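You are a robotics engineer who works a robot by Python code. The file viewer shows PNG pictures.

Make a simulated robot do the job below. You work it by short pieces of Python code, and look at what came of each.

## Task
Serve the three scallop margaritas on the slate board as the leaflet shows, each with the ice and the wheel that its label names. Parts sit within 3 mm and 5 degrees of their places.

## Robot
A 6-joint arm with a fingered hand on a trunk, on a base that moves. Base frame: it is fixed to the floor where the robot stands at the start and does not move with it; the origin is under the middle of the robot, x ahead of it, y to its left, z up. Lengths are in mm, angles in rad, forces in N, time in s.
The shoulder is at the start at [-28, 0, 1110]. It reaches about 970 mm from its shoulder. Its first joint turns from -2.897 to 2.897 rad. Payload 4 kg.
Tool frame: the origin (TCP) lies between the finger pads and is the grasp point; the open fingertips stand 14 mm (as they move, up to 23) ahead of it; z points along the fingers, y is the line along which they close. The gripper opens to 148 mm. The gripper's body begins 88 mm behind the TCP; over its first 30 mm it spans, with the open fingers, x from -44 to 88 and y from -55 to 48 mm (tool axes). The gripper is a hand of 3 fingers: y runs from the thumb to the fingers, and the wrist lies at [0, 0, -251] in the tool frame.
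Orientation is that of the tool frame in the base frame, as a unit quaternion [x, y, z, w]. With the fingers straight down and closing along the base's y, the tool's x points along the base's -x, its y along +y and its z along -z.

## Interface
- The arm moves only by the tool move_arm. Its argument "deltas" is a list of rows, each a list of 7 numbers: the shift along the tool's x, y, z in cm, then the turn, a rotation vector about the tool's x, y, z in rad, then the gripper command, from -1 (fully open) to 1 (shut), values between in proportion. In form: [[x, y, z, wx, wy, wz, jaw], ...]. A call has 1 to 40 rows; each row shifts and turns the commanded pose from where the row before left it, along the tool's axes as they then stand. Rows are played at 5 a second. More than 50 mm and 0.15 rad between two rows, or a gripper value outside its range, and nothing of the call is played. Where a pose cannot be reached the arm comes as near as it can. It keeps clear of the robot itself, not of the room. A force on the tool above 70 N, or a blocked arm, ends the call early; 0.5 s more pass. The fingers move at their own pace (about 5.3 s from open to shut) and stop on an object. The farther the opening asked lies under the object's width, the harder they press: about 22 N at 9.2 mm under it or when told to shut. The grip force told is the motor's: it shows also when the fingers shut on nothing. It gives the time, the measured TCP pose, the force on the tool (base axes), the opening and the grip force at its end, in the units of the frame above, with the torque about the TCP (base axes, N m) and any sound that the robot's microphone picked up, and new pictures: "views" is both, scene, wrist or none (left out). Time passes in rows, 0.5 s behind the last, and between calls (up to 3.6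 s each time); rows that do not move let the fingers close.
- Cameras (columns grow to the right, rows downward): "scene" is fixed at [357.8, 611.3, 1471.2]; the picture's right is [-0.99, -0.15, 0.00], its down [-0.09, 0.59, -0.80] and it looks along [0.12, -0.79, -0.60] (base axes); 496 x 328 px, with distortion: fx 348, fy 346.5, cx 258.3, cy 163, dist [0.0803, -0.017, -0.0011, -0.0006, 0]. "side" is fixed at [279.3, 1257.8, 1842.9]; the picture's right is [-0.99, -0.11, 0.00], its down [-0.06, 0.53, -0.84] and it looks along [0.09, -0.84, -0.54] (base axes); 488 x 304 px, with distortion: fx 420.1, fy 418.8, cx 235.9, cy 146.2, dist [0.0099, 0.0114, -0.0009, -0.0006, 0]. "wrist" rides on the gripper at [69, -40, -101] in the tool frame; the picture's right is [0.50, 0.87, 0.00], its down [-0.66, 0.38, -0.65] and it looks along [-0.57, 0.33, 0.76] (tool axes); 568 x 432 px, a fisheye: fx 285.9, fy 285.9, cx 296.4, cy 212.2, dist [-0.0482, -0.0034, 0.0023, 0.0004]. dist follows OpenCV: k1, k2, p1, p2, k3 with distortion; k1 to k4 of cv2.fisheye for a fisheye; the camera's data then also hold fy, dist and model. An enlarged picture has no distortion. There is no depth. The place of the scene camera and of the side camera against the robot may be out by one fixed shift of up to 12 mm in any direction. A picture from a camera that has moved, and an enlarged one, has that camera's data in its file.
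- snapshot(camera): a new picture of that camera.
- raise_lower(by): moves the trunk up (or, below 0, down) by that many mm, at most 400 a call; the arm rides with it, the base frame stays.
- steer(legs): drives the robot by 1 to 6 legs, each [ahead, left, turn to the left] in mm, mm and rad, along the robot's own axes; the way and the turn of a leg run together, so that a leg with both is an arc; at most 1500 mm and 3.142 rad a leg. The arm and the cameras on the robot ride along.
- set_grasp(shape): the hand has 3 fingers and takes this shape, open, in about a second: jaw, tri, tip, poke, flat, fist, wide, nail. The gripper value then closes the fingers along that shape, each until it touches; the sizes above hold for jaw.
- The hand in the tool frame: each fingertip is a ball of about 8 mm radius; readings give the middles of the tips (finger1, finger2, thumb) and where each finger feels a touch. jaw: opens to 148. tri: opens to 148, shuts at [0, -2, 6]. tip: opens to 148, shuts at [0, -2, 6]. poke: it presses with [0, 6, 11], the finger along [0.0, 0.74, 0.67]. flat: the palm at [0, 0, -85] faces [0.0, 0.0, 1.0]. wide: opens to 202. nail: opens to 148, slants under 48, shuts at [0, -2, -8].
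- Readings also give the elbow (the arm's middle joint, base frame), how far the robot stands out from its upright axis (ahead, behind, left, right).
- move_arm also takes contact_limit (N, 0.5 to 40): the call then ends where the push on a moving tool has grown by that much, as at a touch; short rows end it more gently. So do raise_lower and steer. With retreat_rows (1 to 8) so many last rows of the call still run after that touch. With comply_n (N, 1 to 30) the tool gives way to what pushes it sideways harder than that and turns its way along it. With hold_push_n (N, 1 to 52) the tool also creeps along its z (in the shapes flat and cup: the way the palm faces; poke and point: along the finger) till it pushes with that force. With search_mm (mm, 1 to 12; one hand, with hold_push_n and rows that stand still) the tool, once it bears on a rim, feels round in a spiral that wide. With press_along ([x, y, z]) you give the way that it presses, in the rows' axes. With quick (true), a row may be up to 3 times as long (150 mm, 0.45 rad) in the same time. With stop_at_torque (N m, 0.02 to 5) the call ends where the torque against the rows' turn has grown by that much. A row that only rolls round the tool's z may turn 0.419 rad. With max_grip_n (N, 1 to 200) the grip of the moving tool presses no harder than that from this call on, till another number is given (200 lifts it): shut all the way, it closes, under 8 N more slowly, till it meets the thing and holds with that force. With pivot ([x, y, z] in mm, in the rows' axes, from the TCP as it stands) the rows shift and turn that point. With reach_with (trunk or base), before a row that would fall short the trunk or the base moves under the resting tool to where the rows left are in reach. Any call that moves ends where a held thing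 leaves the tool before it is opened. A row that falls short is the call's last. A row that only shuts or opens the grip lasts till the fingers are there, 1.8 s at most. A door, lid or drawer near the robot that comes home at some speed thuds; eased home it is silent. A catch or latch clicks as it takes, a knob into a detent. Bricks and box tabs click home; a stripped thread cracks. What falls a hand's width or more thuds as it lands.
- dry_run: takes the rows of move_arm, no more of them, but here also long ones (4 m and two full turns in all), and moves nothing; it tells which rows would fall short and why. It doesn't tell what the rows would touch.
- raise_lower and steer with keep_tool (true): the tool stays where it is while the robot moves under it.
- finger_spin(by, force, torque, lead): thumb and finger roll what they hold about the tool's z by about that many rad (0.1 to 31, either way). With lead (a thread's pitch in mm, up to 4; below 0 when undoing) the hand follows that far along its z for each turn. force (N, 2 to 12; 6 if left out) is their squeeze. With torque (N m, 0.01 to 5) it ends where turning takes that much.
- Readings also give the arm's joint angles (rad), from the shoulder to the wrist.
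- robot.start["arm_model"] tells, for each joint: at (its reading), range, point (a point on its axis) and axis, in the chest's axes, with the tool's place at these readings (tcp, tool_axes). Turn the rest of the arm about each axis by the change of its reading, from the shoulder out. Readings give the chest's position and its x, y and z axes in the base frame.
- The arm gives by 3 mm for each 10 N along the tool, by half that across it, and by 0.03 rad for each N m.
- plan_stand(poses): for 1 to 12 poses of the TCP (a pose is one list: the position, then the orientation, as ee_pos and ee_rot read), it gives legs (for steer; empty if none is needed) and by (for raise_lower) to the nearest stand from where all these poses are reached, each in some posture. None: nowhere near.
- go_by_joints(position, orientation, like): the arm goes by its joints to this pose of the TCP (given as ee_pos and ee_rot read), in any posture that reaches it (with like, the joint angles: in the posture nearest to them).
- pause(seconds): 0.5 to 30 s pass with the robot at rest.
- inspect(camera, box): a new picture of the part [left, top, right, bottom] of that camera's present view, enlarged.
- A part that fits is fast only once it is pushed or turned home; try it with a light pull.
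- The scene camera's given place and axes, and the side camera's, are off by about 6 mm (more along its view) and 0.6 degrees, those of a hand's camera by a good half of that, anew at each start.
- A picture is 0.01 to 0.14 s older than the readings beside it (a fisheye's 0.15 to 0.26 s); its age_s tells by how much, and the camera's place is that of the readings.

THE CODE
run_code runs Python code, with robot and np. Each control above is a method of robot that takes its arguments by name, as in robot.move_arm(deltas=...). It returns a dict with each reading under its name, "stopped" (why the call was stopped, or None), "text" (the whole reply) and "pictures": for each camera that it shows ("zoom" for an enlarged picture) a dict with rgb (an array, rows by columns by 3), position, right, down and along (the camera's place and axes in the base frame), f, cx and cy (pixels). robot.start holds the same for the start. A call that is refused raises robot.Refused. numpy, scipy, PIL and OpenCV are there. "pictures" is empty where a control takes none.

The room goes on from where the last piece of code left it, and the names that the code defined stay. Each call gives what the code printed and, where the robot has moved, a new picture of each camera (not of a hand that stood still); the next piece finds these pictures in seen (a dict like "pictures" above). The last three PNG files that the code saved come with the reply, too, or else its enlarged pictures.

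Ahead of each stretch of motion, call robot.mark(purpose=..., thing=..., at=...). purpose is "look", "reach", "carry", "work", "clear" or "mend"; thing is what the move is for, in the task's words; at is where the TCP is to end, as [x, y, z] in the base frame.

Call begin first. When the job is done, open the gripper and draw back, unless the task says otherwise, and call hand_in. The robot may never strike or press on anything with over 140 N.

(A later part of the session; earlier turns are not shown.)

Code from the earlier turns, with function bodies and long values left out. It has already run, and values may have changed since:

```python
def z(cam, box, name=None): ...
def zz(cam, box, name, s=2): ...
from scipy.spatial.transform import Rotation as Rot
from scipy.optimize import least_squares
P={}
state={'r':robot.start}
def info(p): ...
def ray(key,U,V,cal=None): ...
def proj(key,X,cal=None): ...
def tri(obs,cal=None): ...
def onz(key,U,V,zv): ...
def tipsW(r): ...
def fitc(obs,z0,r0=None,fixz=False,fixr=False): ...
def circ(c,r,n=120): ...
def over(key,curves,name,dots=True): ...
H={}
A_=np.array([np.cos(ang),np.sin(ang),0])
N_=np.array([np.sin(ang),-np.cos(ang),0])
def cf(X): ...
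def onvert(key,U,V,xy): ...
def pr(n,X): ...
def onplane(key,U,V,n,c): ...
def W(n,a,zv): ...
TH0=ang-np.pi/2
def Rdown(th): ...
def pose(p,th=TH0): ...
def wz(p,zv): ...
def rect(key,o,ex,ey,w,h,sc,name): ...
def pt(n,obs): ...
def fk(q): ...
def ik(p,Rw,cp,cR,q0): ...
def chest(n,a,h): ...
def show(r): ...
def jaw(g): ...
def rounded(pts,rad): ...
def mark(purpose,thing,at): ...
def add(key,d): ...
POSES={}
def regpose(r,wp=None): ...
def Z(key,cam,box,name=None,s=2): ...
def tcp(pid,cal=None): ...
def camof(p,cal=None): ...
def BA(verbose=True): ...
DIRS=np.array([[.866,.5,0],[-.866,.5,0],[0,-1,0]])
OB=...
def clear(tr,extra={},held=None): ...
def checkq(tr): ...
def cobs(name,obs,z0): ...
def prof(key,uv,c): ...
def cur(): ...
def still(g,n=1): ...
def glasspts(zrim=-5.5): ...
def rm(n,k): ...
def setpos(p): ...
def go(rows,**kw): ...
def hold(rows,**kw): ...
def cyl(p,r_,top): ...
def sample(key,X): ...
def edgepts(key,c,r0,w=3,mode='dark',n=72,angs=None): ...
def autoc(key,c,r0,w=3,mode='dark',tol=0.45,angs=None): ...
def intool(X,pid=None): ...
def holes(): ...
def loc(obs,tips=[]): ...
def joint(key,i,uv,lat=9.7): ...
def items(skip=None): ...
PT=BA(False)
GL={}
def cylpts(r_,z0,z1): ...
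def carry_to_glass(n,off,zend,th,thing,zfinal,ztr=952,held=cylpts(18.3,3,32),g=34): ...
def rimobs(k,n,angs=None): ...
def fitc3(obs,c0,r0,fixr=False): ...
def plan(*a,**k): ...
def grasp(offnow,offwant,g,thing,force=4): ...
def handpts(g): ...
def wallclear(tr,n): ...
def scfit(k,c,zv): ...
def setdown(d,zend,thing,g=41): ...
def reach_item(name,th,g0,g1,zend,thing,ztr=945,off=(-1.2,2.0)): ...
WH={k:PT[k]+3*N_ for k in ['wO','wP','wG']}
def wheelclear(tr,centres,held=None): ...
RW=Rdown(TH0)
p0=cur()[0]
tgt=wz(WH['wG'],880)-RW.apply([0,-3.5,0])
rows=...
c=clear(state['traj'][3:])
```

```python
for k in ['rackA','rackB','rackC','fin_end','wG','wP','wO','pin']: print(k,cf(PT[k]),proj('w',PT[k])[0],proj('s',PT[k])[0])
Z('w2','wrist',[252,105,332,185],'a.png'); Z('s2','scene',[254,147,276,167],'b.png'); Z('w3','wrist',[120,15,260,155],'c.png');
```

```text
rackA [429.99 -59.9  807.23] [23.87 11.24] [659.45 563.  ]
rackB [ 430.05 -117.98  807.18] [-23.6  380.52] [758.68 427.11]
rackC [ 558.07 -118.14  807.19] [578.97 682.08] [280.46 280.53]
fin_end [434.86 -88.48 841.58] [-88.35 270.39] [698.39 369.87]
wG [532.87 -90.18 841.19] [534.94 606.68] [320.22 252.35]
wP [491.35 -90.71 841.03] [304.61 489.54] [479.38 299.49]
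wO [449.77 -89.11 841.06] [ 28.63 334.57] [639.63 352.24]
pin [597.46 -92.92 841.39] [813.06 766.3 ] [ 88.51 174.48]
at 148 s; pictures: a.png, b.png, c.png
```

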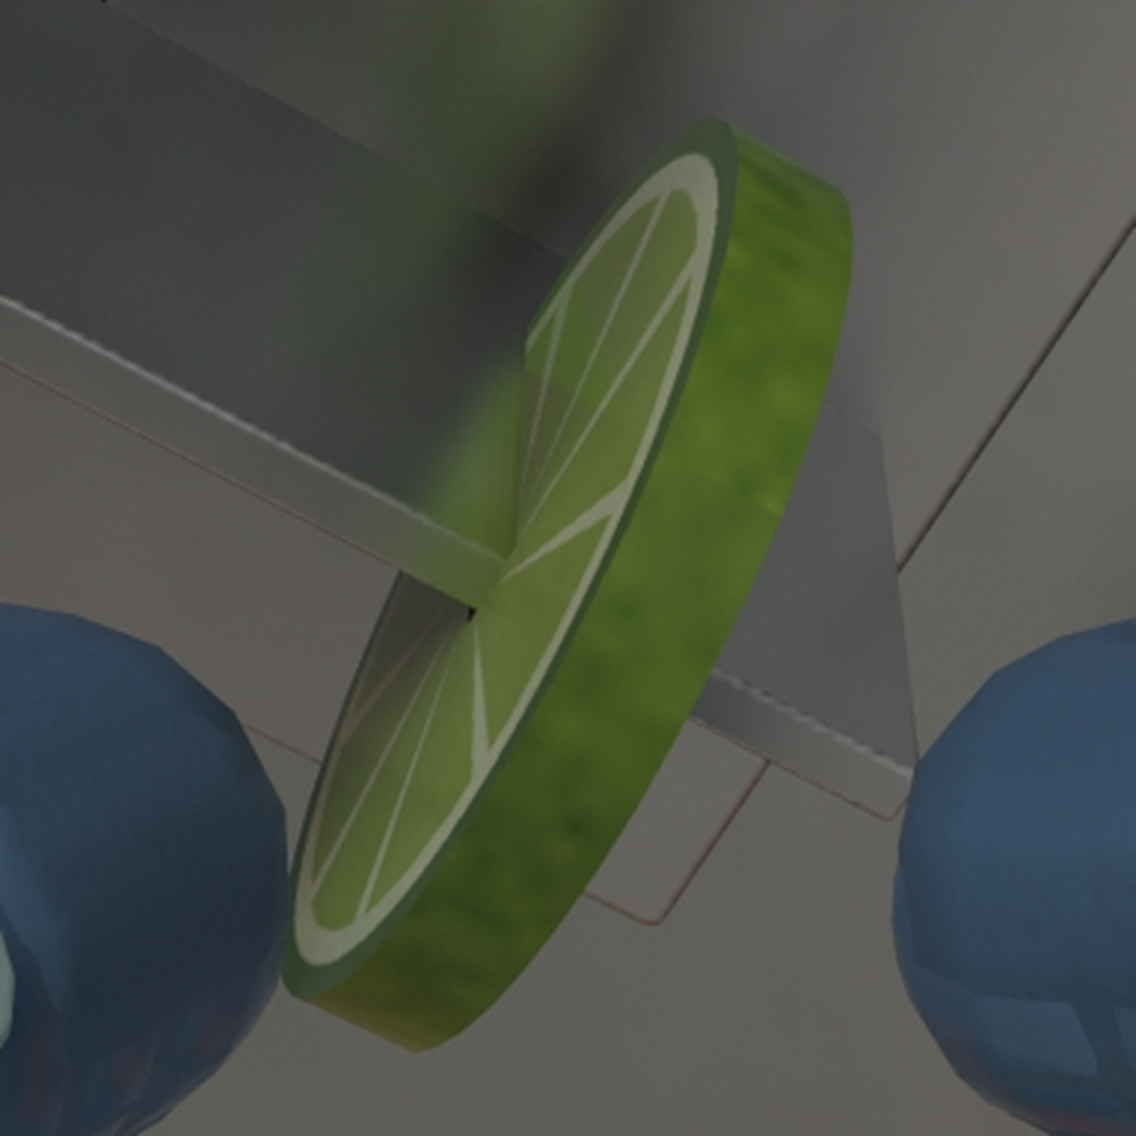

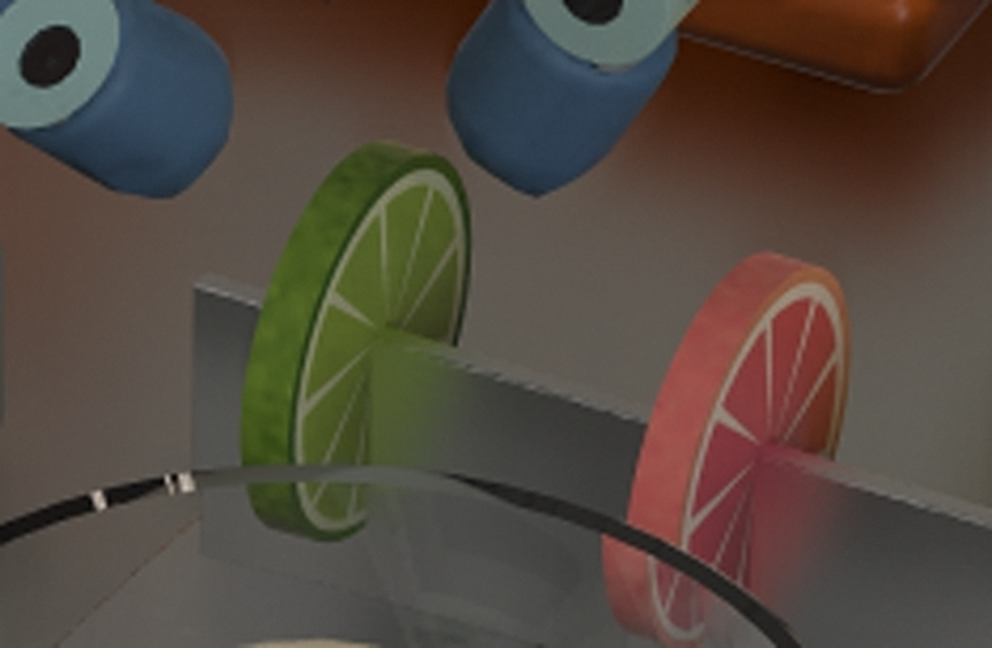

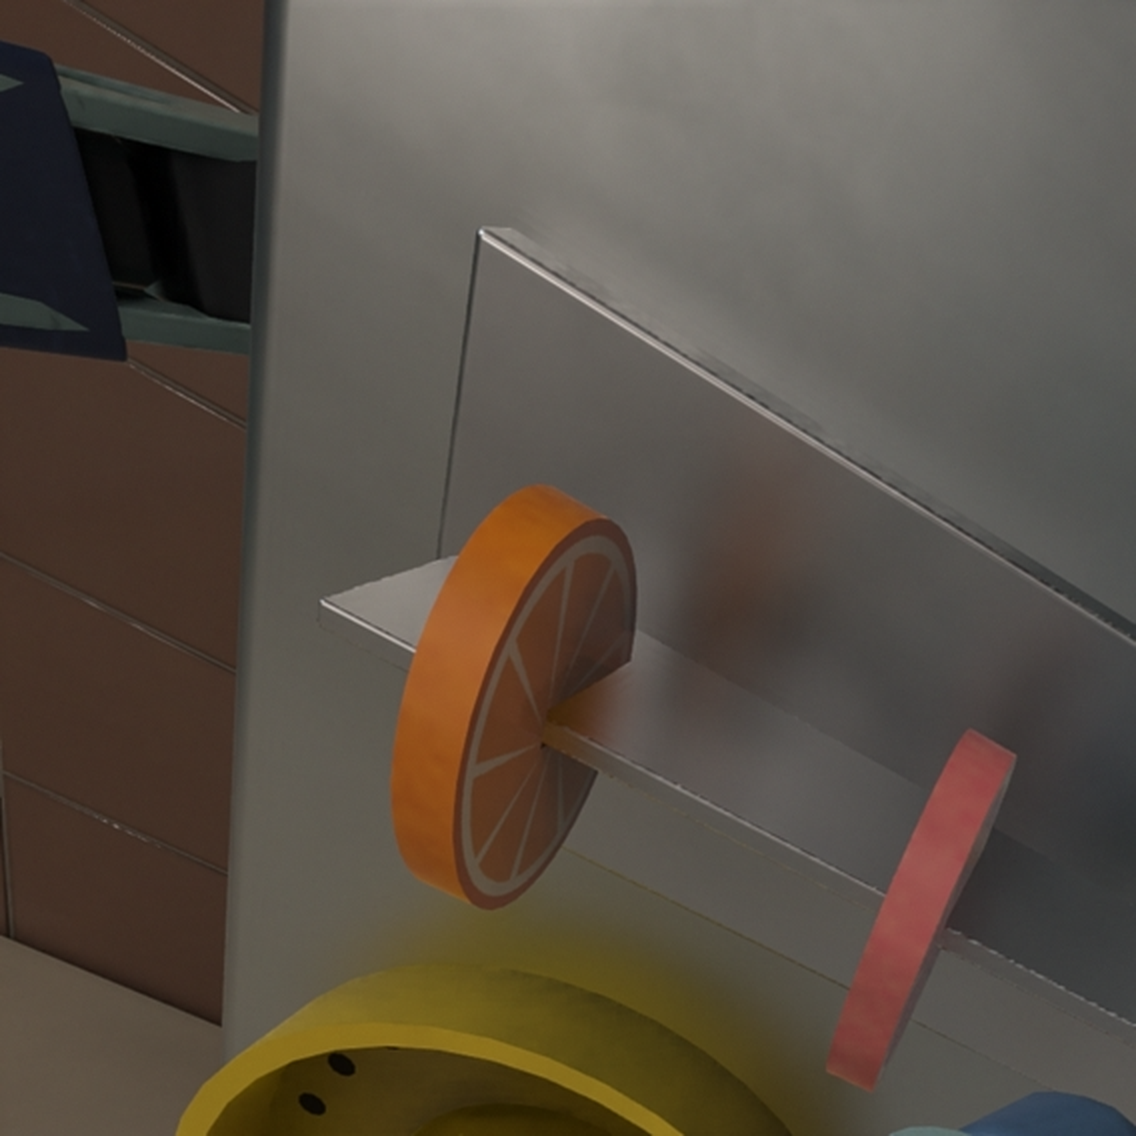

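```python
loc([('w3','rackA',(483,234)),('w2','rackC',(654,921)),('w3','fin_end',(321,611))])
print('fin pts',cf(onz('w3',321,611,841.5)),cf(onz('w2',902,797,841.5)),cf(onz('w2',0,298,841.5)),cf(onz('w2',0,361,841.5)),cf(onz('w2',490,585,841.5)),cf(onz('w2',470,619,841.5)),cf(onz('w2',477,608,841.5)),cf(onz('w2',507,562,841.5)))
def wheelR(yaw,tilt,roll=0):
    # columns: a, n, up of the wheel
    B=np.c_[A_,N_,[0,0,1.]]
    return (Rot.from_rotvec([0,0,yaw])*Rot.from_rotvec(A_*tilt)*Rot.from_rotvec(N_*roll)).as_matrix()@B
def wring(x,side,R=None,n=720):
    M=wheelR(x[3],x[4]); u=np.linspace(0,2*np.pi,n); R=x[5] if R is None else R
    return x[:3]+np.c_[R*np.cos(u),np.full(n,side*x[6]/2),R*np.sin(u)]@M.T
def pdist(c,uv):
    i=np.argmin(((c[:-1]-uv)**2).sum(1)); t=c[i+1]-c[i-1 if i else -2]; t/=np.linalg.norm(t); d=np.array(uv)-c[i]; return d[0]*t[1]-d[1]*t[0]
def fitw(obs,c0,R=20,T=6,sR=.01,sT=.01,sz=100,sang=1,sc=100):
    x0=np.r_[c0,0,0,R,T]
    def res(x):
        r=[]
        for k,side,l in obs:
            p=P[k]; mmpp=abs((x[:3]-p['position'])@p['along'])/(p['f']*p['s']); c=proj(k,wring(x,side))
            r+=[pdist(c,uv)/np.hypot(1.2,(.08 if p['cam']=='wrist' else .25)/mmpp) for uv in l]
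        return np.r_[r,(x-x0)/[sc,sc,sz,sang,sang,sR,sT]]
    s=least_squares(res,x0,x_scale=[1,1,1,.02,.02,.1,.1],loss='soft_l1'); x=s.x; sd=np.sqrt(np.diag(np.linalg.inv(s.jac.T@s.jac)))
    print('wheel cf',cf(x[:3]),'yaw,tilt',np.degrees(x[3:5]),'R,T',x[5:],'rms',np.std(s.fun[:-7]).round(2),'sd',sd[:3],np.degrees(sd[3:5]),'tool',intool(x[:3])); return x
near=[(718,120),(735,140),(736,190),(718,280),(690,370),(655,462),(620,545),(580,622),(530,715),(480,795),(430,870),(380,937),(335,987),(300,997),(283,975),(300,835),(340,722),(398,575),(528,327),(570,260),(620,197),(670,143)]
far=[(848,200),(852,250),(838,340),(810,440),(772,545),(730,640),(690,715),(640,805),(585,890),(520,980),(460,1036),(425,1051)]
snear=[(432,154),(458,175),(470,220),(470,280),(460,340),(405,165),(365,215),(330,280),(303,360),(292,430),(298,510),(325,540),(355,532)]
sfar=[(372,143),(330,175),(290,240),(262,310),(245,380),(242,440),(255,510)]
x=fitw([('w2',-1,near),('w2',1,far)],WH['wG'],sT=1)
x=fitw([('w2',-1,near),('w2',1,far)],WH['wG'],sT=1,sR=1,sz=.01)
x=fitw([('w2',-1,near),('w2',1,far),('s2',-1,snear),('s2',1,sfar)],WH['wG'],sT=1,sR=1)
xo=fitw([('w3',1,[(606,518),(630,542),(637,595),(632,655),(595,775),(560,845),(520,897),(488,910),(462,885),(455,820),(465,745),(487,665),(520,595),(562,540)]),('w3',-1,[(540,485),(500,507),(460,555),(425,625),(402,700),(392,780),(397,850)])],WH['wO'],sT=1)
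```

```text
loc [ 478.12 -265.18  880.42] d [ 1.52 -0.28 -0.58] [-0.04 -0.02 -0.07] res [ 0.08  0.02 -0.36  0.75  0.34 -0.75]
fin pts [434.74 -88.81 841.5 ] [553.21 -88.53 841.5 ] [510.47 -87.57 841.5 ] [511.52 -89.95 841.5 ] [533.03 -88.7  841.5 ] [533.05 -90.47 841.5 ] [533.06 -89.89 841.5 ] [533.14 -87.43 841.5 ]
wheel cf [536.16 -89.38 838.07] yaw,tilt [ 0.16 -0.07] R,T [20.    5.41] rms 0.79 sd [0.04 0.18 0.34] [0.11 0.11] tool [ 1.4  -3.05 42.34]
wheel cf [535.43 -87.95 841.19] yaw,tilt [ 0.16 -0.08] R,T [19.57  5.3 ] rms 0.77 sd [0.03 0.05 0.01] [0.12 0.11] tool [ 2.82 -3.79 39.22]
wheel cf [535.9  -88.92 839.13] yaw,tilt [ 0.16 -0.07] R,T [19.84  5.38] rms 0.9 sd [0.04 0.17 0.3 ] [0.11 0.11] tool [ 1.86 -3.31 41.28]
wheel cf [452.04 -89.32 838.86] yaw,tilt [0.04 0.25] R,T [20.    5.25] rms 0.77 sd [0.3  0.2  0.65] [0.22 0.21] tool [  1.13 -87.18  41.46]
at 148 s; pictures: none, as the robot has not moved
```

```python
t,Rt=tcp(state['r']['t'])
def onplane_tool(k,uv,nrm,d=0):
    t,Rt=tcp(P[k]['pid']); o,D=ray(k,*uv); o=Rt.T@(o-t); D=Rt.T@D; nrm=np.array(nrm,float); return o+D*((d-o@nrm)/(D@nrm))
for uv in [(537,197),(580,177),(490,172),(455,135),(448,85)]: print('thumb',onplane_tool('s2',uv,[1,0,0]))
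for uv in [(160,199),(215,165),(233,110)]: print('f1',onplane_tool('s2',uv,[.5,-.87,0]))
print(POSES[state['r']['t']]['tips'])
Z('d2','side',[216,128,252,160],'c.png'); Z('w4','wrist',[235,125,355,245]); Z('s3','scene',[246,134,278,160])
def ballring(k,c,r):
    o,_=ray(k,0,0); d=(c-o)/np.linalg.norm(c-o); e1=np.cross(d,[0,0,1.]); e1/=np.linalg.norm(e1); e2=np.cross(d,e1); u=np.linspace(0,2*np.pi,60); return c+r*(np.outer(np.cos(u),e1)+np.outer(np.sin(u),e2))
tp=[t+Rt@np.array([*(d[:2]*20.5),6]) for d in DIRS]
over('w4',[ballring('w4',c,8) for c in tp],'a.png'); over('s3',[ballring('s3',c,8) for c in tp],'b.png')
```

```text
thumb [  0.   -22.09  18.97]
thumb [ -0.   -26.68  15.14]
thumb [  0.   -16.95  17.69]
thumb [  0.   -13.09  14.58]
thumb [ -0.   -12.26   9.01]
f1 [17.47 10.04 19.02]
f1 [12.02  6.91 17.3 ]
f1 [10.23  5.88 11.6 ]
[[ 18.   10.8   5.6]
 [-17.7  10.4   5.7]
 [  0.  -20.2   6.2]]
at 148 s; pictures: c.png, a.png, b.png
```

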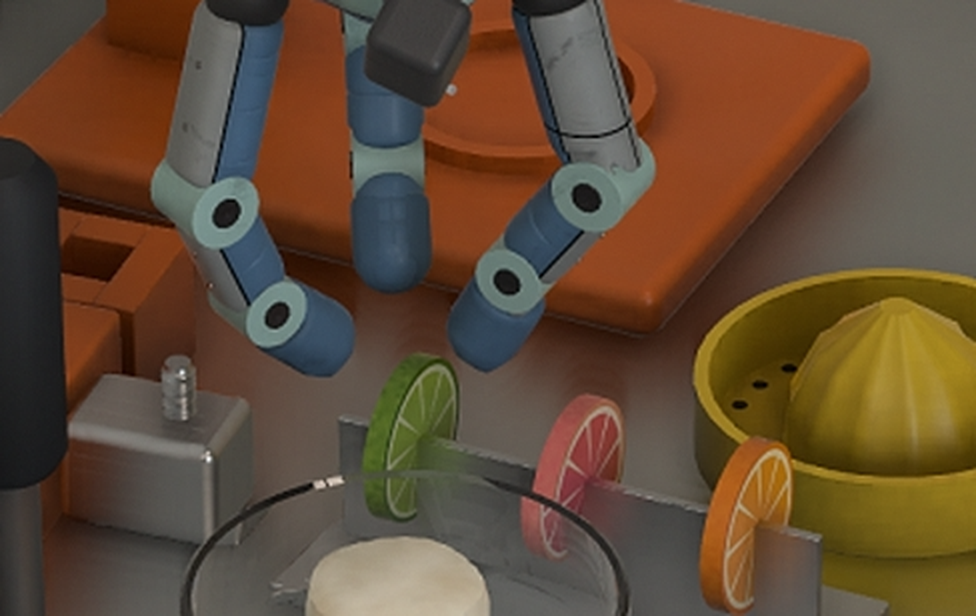

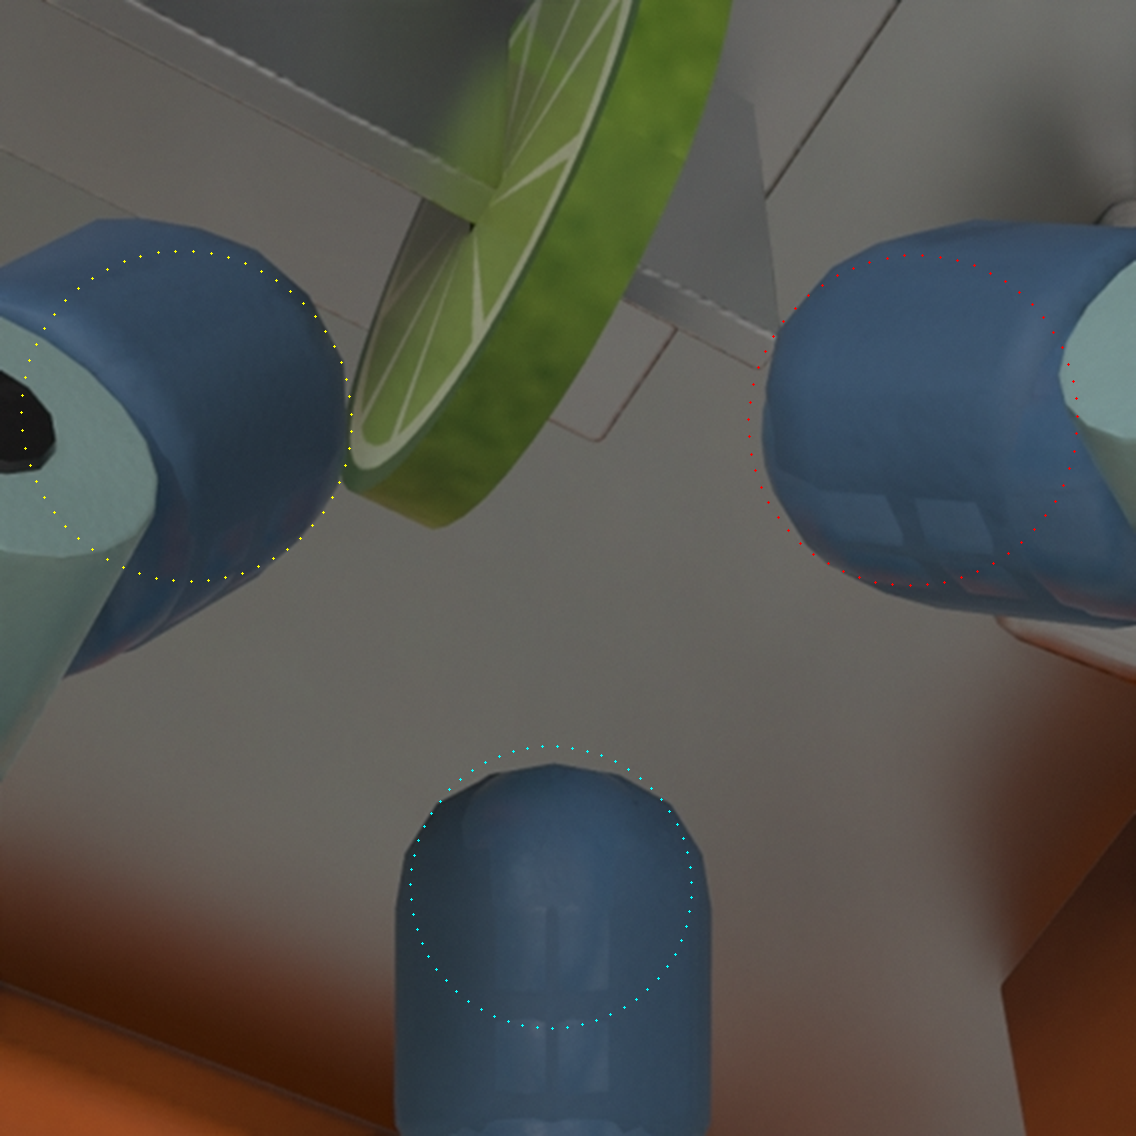

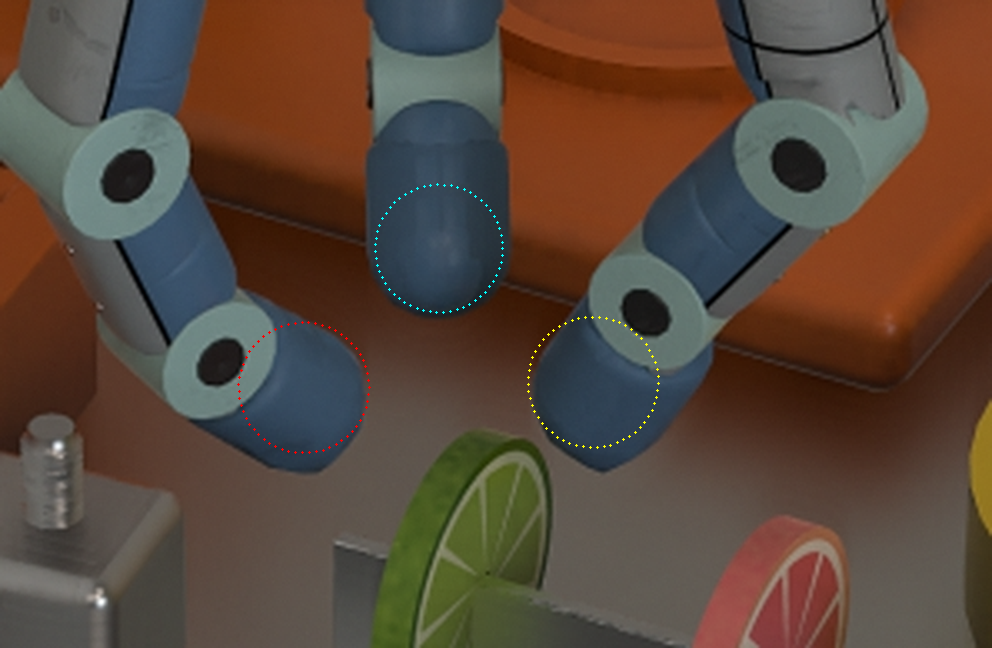

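```python
r=grasp([1.9,-3.3,41.3],[0,-3.7,18.3],25,'lime wheel')
Z('w','wrist',[235,115,355,235],'a.png'); Z('s','scene',[246,140,278,168],'b.png');
```

```text
t 151.4 stopped None | pos [477.4, -262.7, 858.1] cf [537.66 -88.55 858.1 ] yaw-TH0 -0.16 tilt [ 0.04 -0.25]
  F [-1.2, 0.3, -0.2] M [-0.01, 0.0, 0.02] gap 4.6 grip 4.2 tips [[7.8, 4.9, 5.9], [-6.8, 4.3, 6.1], [0.2, -11.4, 5.7]]
  q [0.304, 0.422, 0.0, 2.142, 0.096, 0.436, -0.049] {'mean force': [-0.43, 0.15, -0.02], 'touch': [[7.0, -0.1, 5.4], [-6.2, -0.3, 6.0], [-0.2, -6.2, 6.2]], "joints allow a turn about the tool's z of": [2.967, -2.967]}
  reading - aim [-1.73  0.83  0.68]
at 151 s; pictures: scene, wrist, side, a.png, b.png
```

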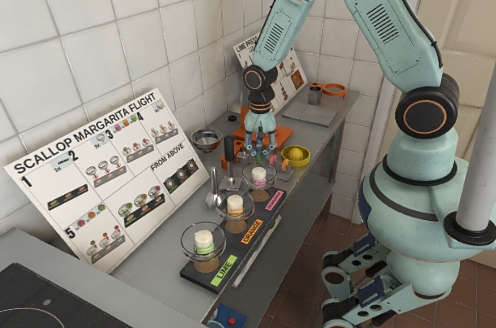

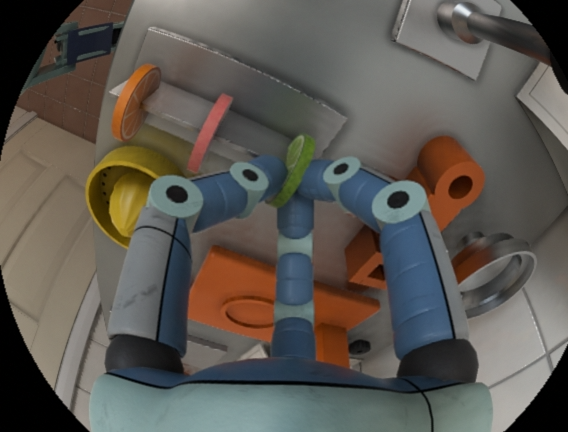

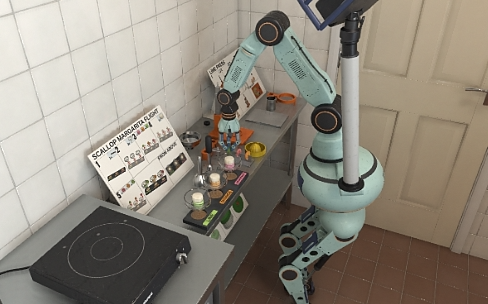

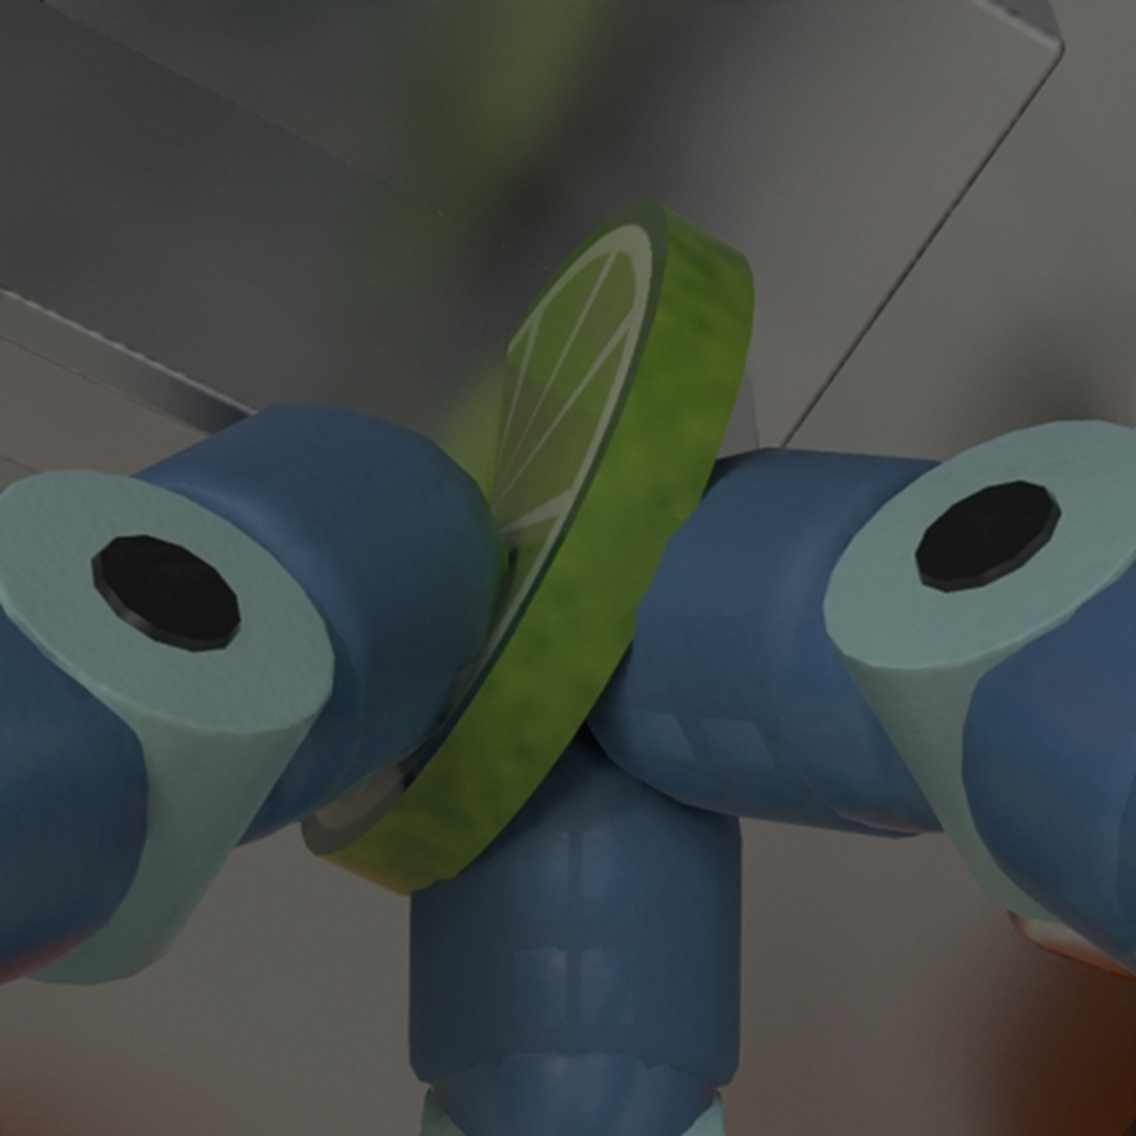

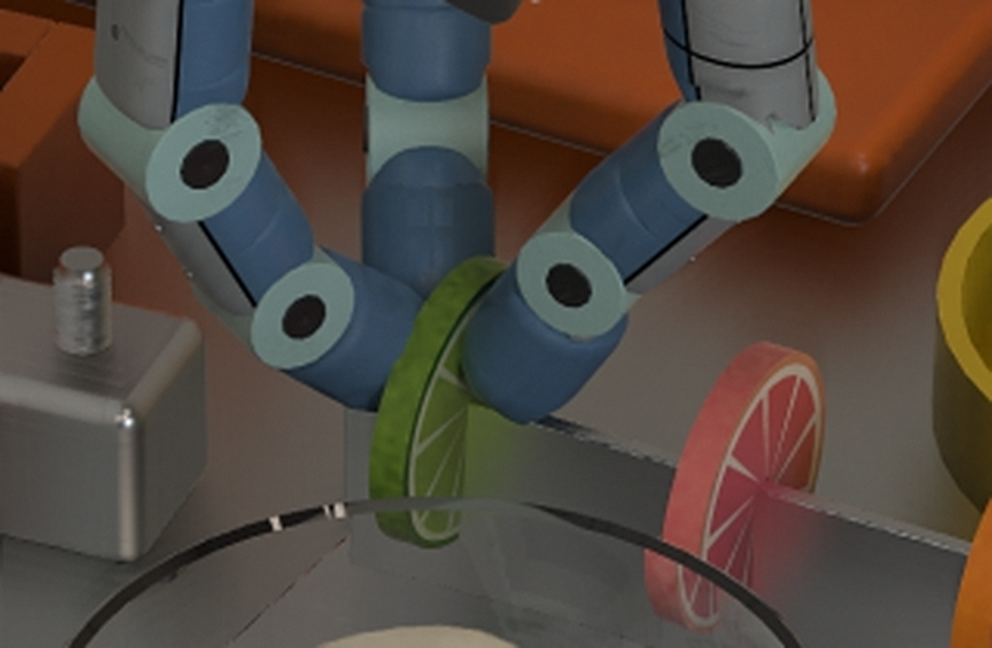

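```python
near=[(650,200),(665,215),(666,260),(650,335),(625,410),(597,478),(565,545),(525,615),(480,685),(435,755),(385,817),(345,848),(318,853),(303,832),(509,340),(555,275),(610,220)]
far=[(748,265),(754,300),(745,370),(718,455),(690,515),(610,680),(560,758),(510,820),(460,868),(420,890)]
snear=[(490,285),(455,330),(425,390),(410,450),(410,520),(432,546),(455,542)]
sfar=[(480,258),(445,280),(410,335),(382,405),(371,465),(378,520)]
x=fitw([('w',-1,near),('w',1,far)],wz(WH['wG'],839.1),R=19.85,T=5.38)
x=fitw([('s',-1,snear),('s',1,sfar)],wz(WH['wG'],839.1),R=19.85,T=5.38,sz=.01)
x=fitw([('w',-1,near),('w',1,far)],wz(WH['wG'],839.1),R=19.85,T=5.38,sz=.01,sR=1)
print(cf(onz('w',0,287,841.5)),cf(onz('w',0,336,841.5)),cf(onz('w',255,413,841.5)),cf(onz('w',210,432,841.5)))
print(cf(cur()[0]))
```

```text
wheel cf [537.39 -89.35 839.16] yaw,tilt [-1.39 -2.  ] R,T [19.85  5.38] rms 1.01 sd [0.07 0.23 0.4 ] [0.2  0.16] tool [-0.52 -2.21 18.26]
wheel cf [536.51 -89.95 839.1 ] yaw,tilt [-2.4  -2.11] R,T [19.85  5.38] rms 0.36 sd [0.34 0.38 0.01] [1.3  0.64] tool [-1.13 -3.09 18.32]
wheel cf [537.41 -89.4  839.1 ] yaw,tilt [-1.35 -2.04] R,T [19.91  5.37] rms 0.99 sd [0.05 0.07 0.01] [0.19 0.15] tool [-0.57 -2.19 18.32]
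[506.61 -87.5  841.5 ] [507.62 -90.06 841.5 ] [520.84 -87.51 841.5 ] [519.27 -89.73 841.5 ]
[539.57 -88.76 857.42]
at 151 s; pictures: none, as the robot has not moved
```

```python
def wheelpts(off):
    u=np.linspace(0,2*np.pi,24,endpoint=False); return np.c_[off[0]+17.2*np.cos(u),np.full(24,off[1]),off[2]+17.2*np.sin(u),np.full(24,2.8)]
RIMR=45.35
def wtarget(n): return wz(GL[n]-RIMR*A_,900.8-2.4)
def carry_wheel(name,n,off,dyaw,thing,via,gapz=3.5):
    p0=cur()[0]; R1=Rdown(TH0+np.radians(dyaw)); fin=wtarget(n)-R1.apply(off); hov=fin+[0,0,22.3+gapz]
    rows=plan([wz(p0,886),wz(p0,962)]+via+[wz(hov,966),hov],R1,0,rad=[0,1,45]+[90]*len(via)+[20,0],vmax=38,v0=4,acc=3,v1=4,turn=(1.5,3))
    c=clear([(p,R_,5) for p,R_,_ in state['traj'][:-2]],held=wheelpts(off)); wc=wheelclear([(p,R_,5) for p,R_,_ in state['traj']],{k:v for k,v in WH.items() if k!=name},held=wheelpts(off))
    print(len(rows),c,wc); checkq(state['traj'])
    for p,_,_ in state['traj']: print(cf(p))
    return rows,fin
offw=np.array([-0.55,-2.25,18.3])
rows,fin=carry_wheel('wG','L',offw,1.4,'lime wheel',[W(478,15,966)])
```

```text
23 {'glassL': 12.6, 'glassG': 22.2, 'glassO': 22.7, 'block': 25.1, 'lever': 35.8} {'wO': 44.2, 'wP': 16.6}
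qmin [-0.5   0.12  0.    1.79 -0.1   0.45 -0.05] qmax [0.31 0.42 0.   2.2  0.1  0.84 0.87] maxstep [0.1  0.05 0.   0.05 0.02 0.05 0.11]
[539.57 -88.76 862.79]
[539.57 -88.76 871.04]
[539.57 -88.76 882.17]
[539.57 -88.76 896.2 ]
[539.57 -88.76 913.1 ]
[539.19 -88.12 932.85]
[533.97 -79.33 952.59]
[522.14 -59.39 962.47]
[507.7  -34.95 964.07]
[494.41  -6.63 964.92]
[484.53  26.1  965.52]
[478.19  61.9  965.87]
[475.18  95.98 965.99]
[473.94 127.29 966.  ]
[472.91 155.72 966.  ]
[471.99 181.26 966.  ]
[471.17 203.92 966.  ]
[470.45 223.7  966.  ]
[469.84 240.6  966.  ]
[469.35 254.3  963.85]
[469.08 261.72 955.91]
[469.02 263.34 947.86]
[469.02 263.41 942.5 ]
at 151 s; pictures: none, as the robot has not moved
```

```python
mark('carry','lime wheel',fin); r=go(rows); WH.pop('wG')
Z('w','wrist',[215,20,395,200],'a.png'); Z('s','scene',[185,200,230,245],'b.png'); Z('w2','wrist',[235,115,355,235],'c.png');
```

```text
t 156.5 stopped None | pos [529.8, 95.4, 943.2] cf [467.71 266.53 943.2 ] yaw-TH0 1.24 tilt [-0.12 -0.23]
  F [-0.3, 0.9, -1.1] M [-0.02, 0.01, 0.01] gap 4.7 grip 3.7 tips [[7.8, 4.9, 5.9], [-6.8, 4.3, 6.1], [0.2, -11.4, 5.7]]
  q [-0.501, 0.429, 0.0, 1.784, -0.099, 0.806, 0.885] {'touch': [[6.9, -0.9, 6.3], [-5.3, -1.5, 6.1], [0.1, -6.9, 6.1]], "joints allow a turn about the tool's z of": [2.094, -3.84]}
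  reading - aim [-0.19  3.38  0.7 ]
at 156 s; pictures: scene, wrist, side, a.png, b.png, c.png
```

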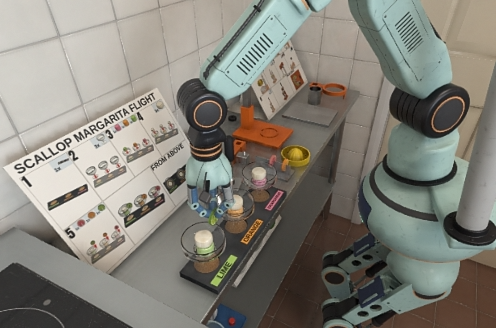

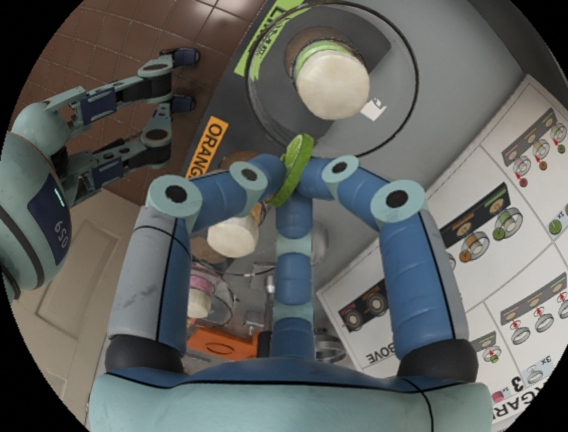

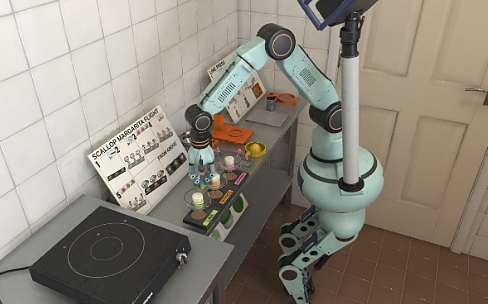

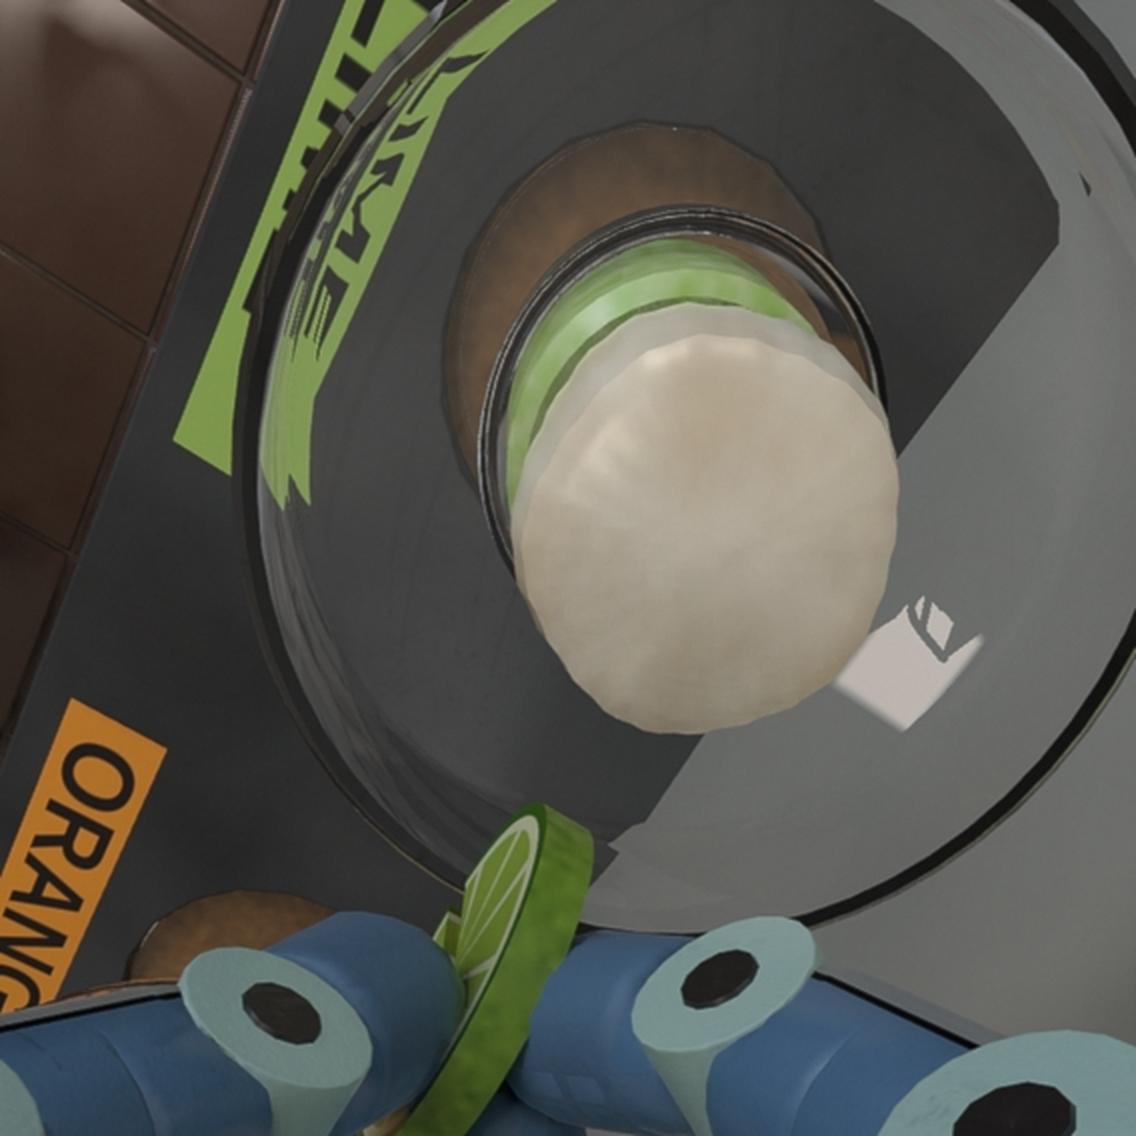

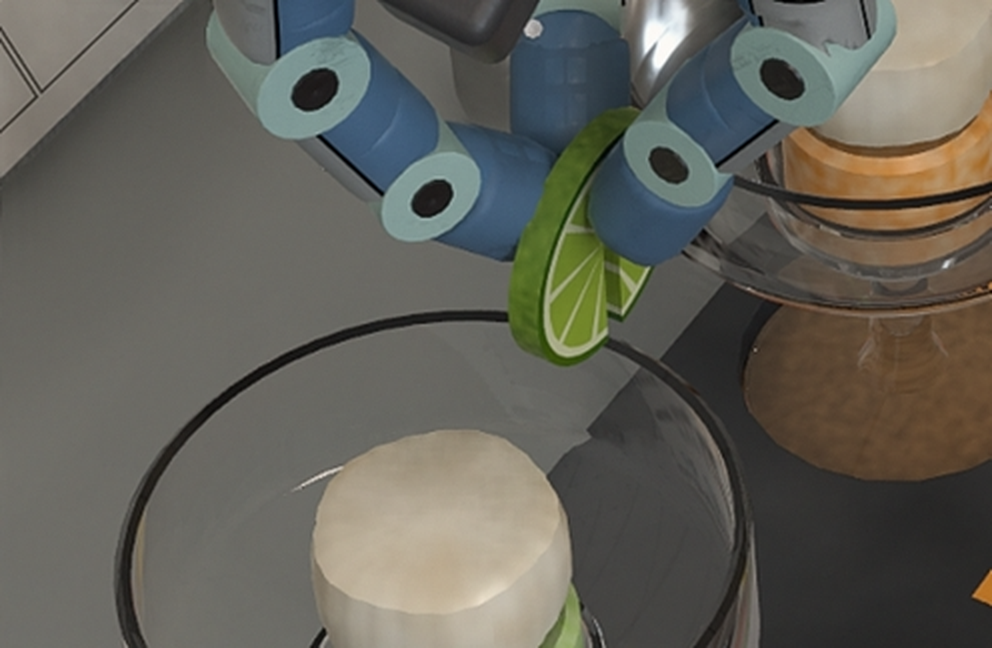

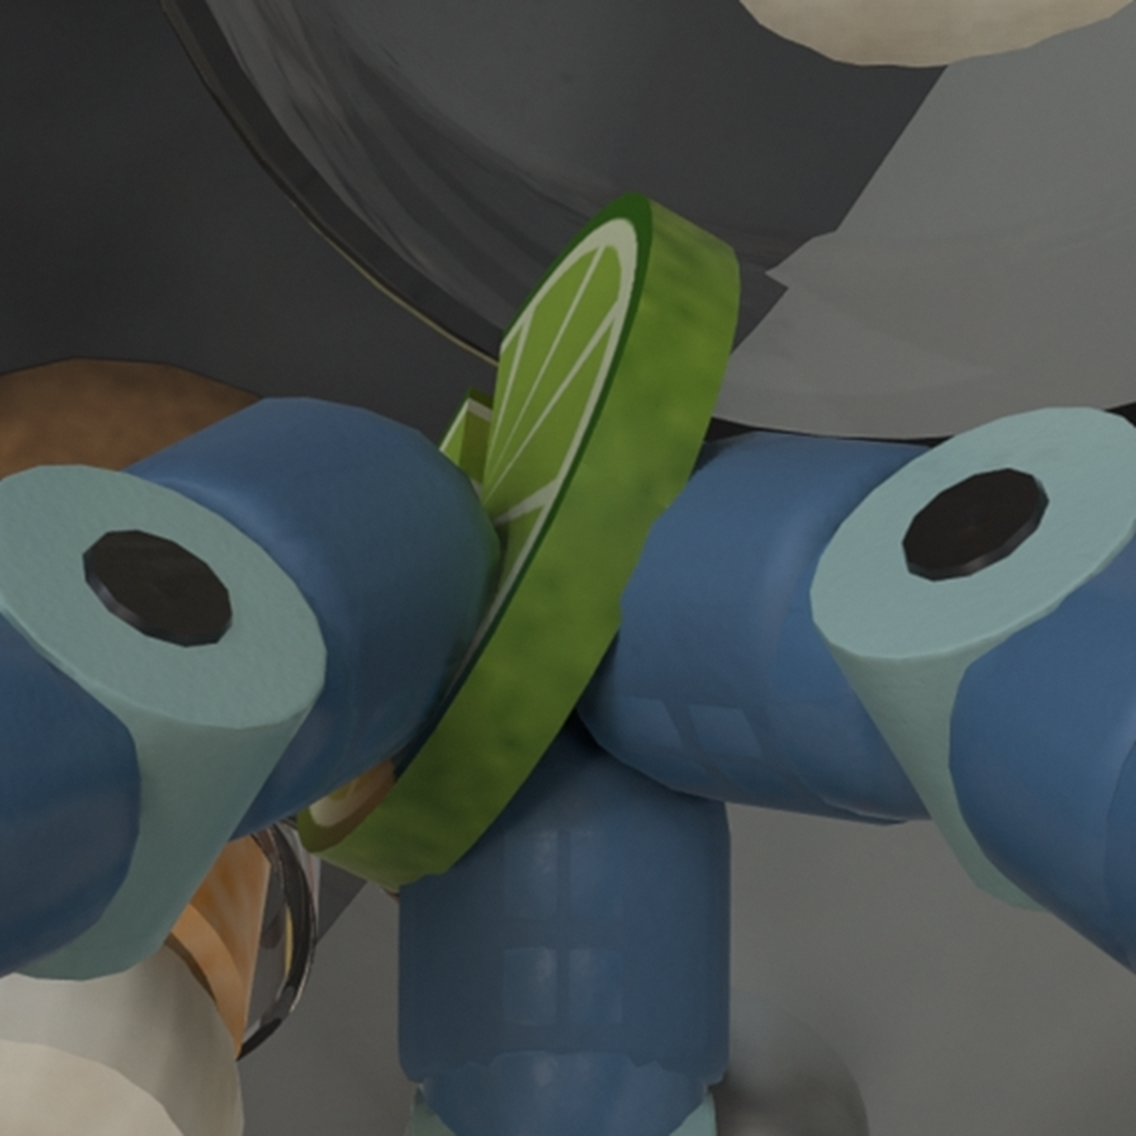

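```python
p=P['w2']; Rr=Rot.from_quat(state['r']['ee_rot']); print({k:(np.round(Rr.inv().apply(p[k]),4).tolist()) for k in ['right','down','along']},p['f'],p['cx'],p['cy'],Rr.inv().apply(np.array(p['position'])-state['r']['ee_pos']))
Z('w2','wrist',[235,115,355,235],'c.png')
Z('w3','wrist',[200,0,430,200],'a.png'); Z('s2','scene',[202,207,224,229],'b.png');
```

```text
{'right': [0.4975, 0.8674, 0.0012], 'down': [-0.6567, 0.3776, -0.6529], 'along': [-0.5667, 0.3239, 0.7575]} 1269.1 290.8 462.4 [  68.06  -39.49 -101.47]
at 156 s; pictures: c.png, a.png, b.png
```

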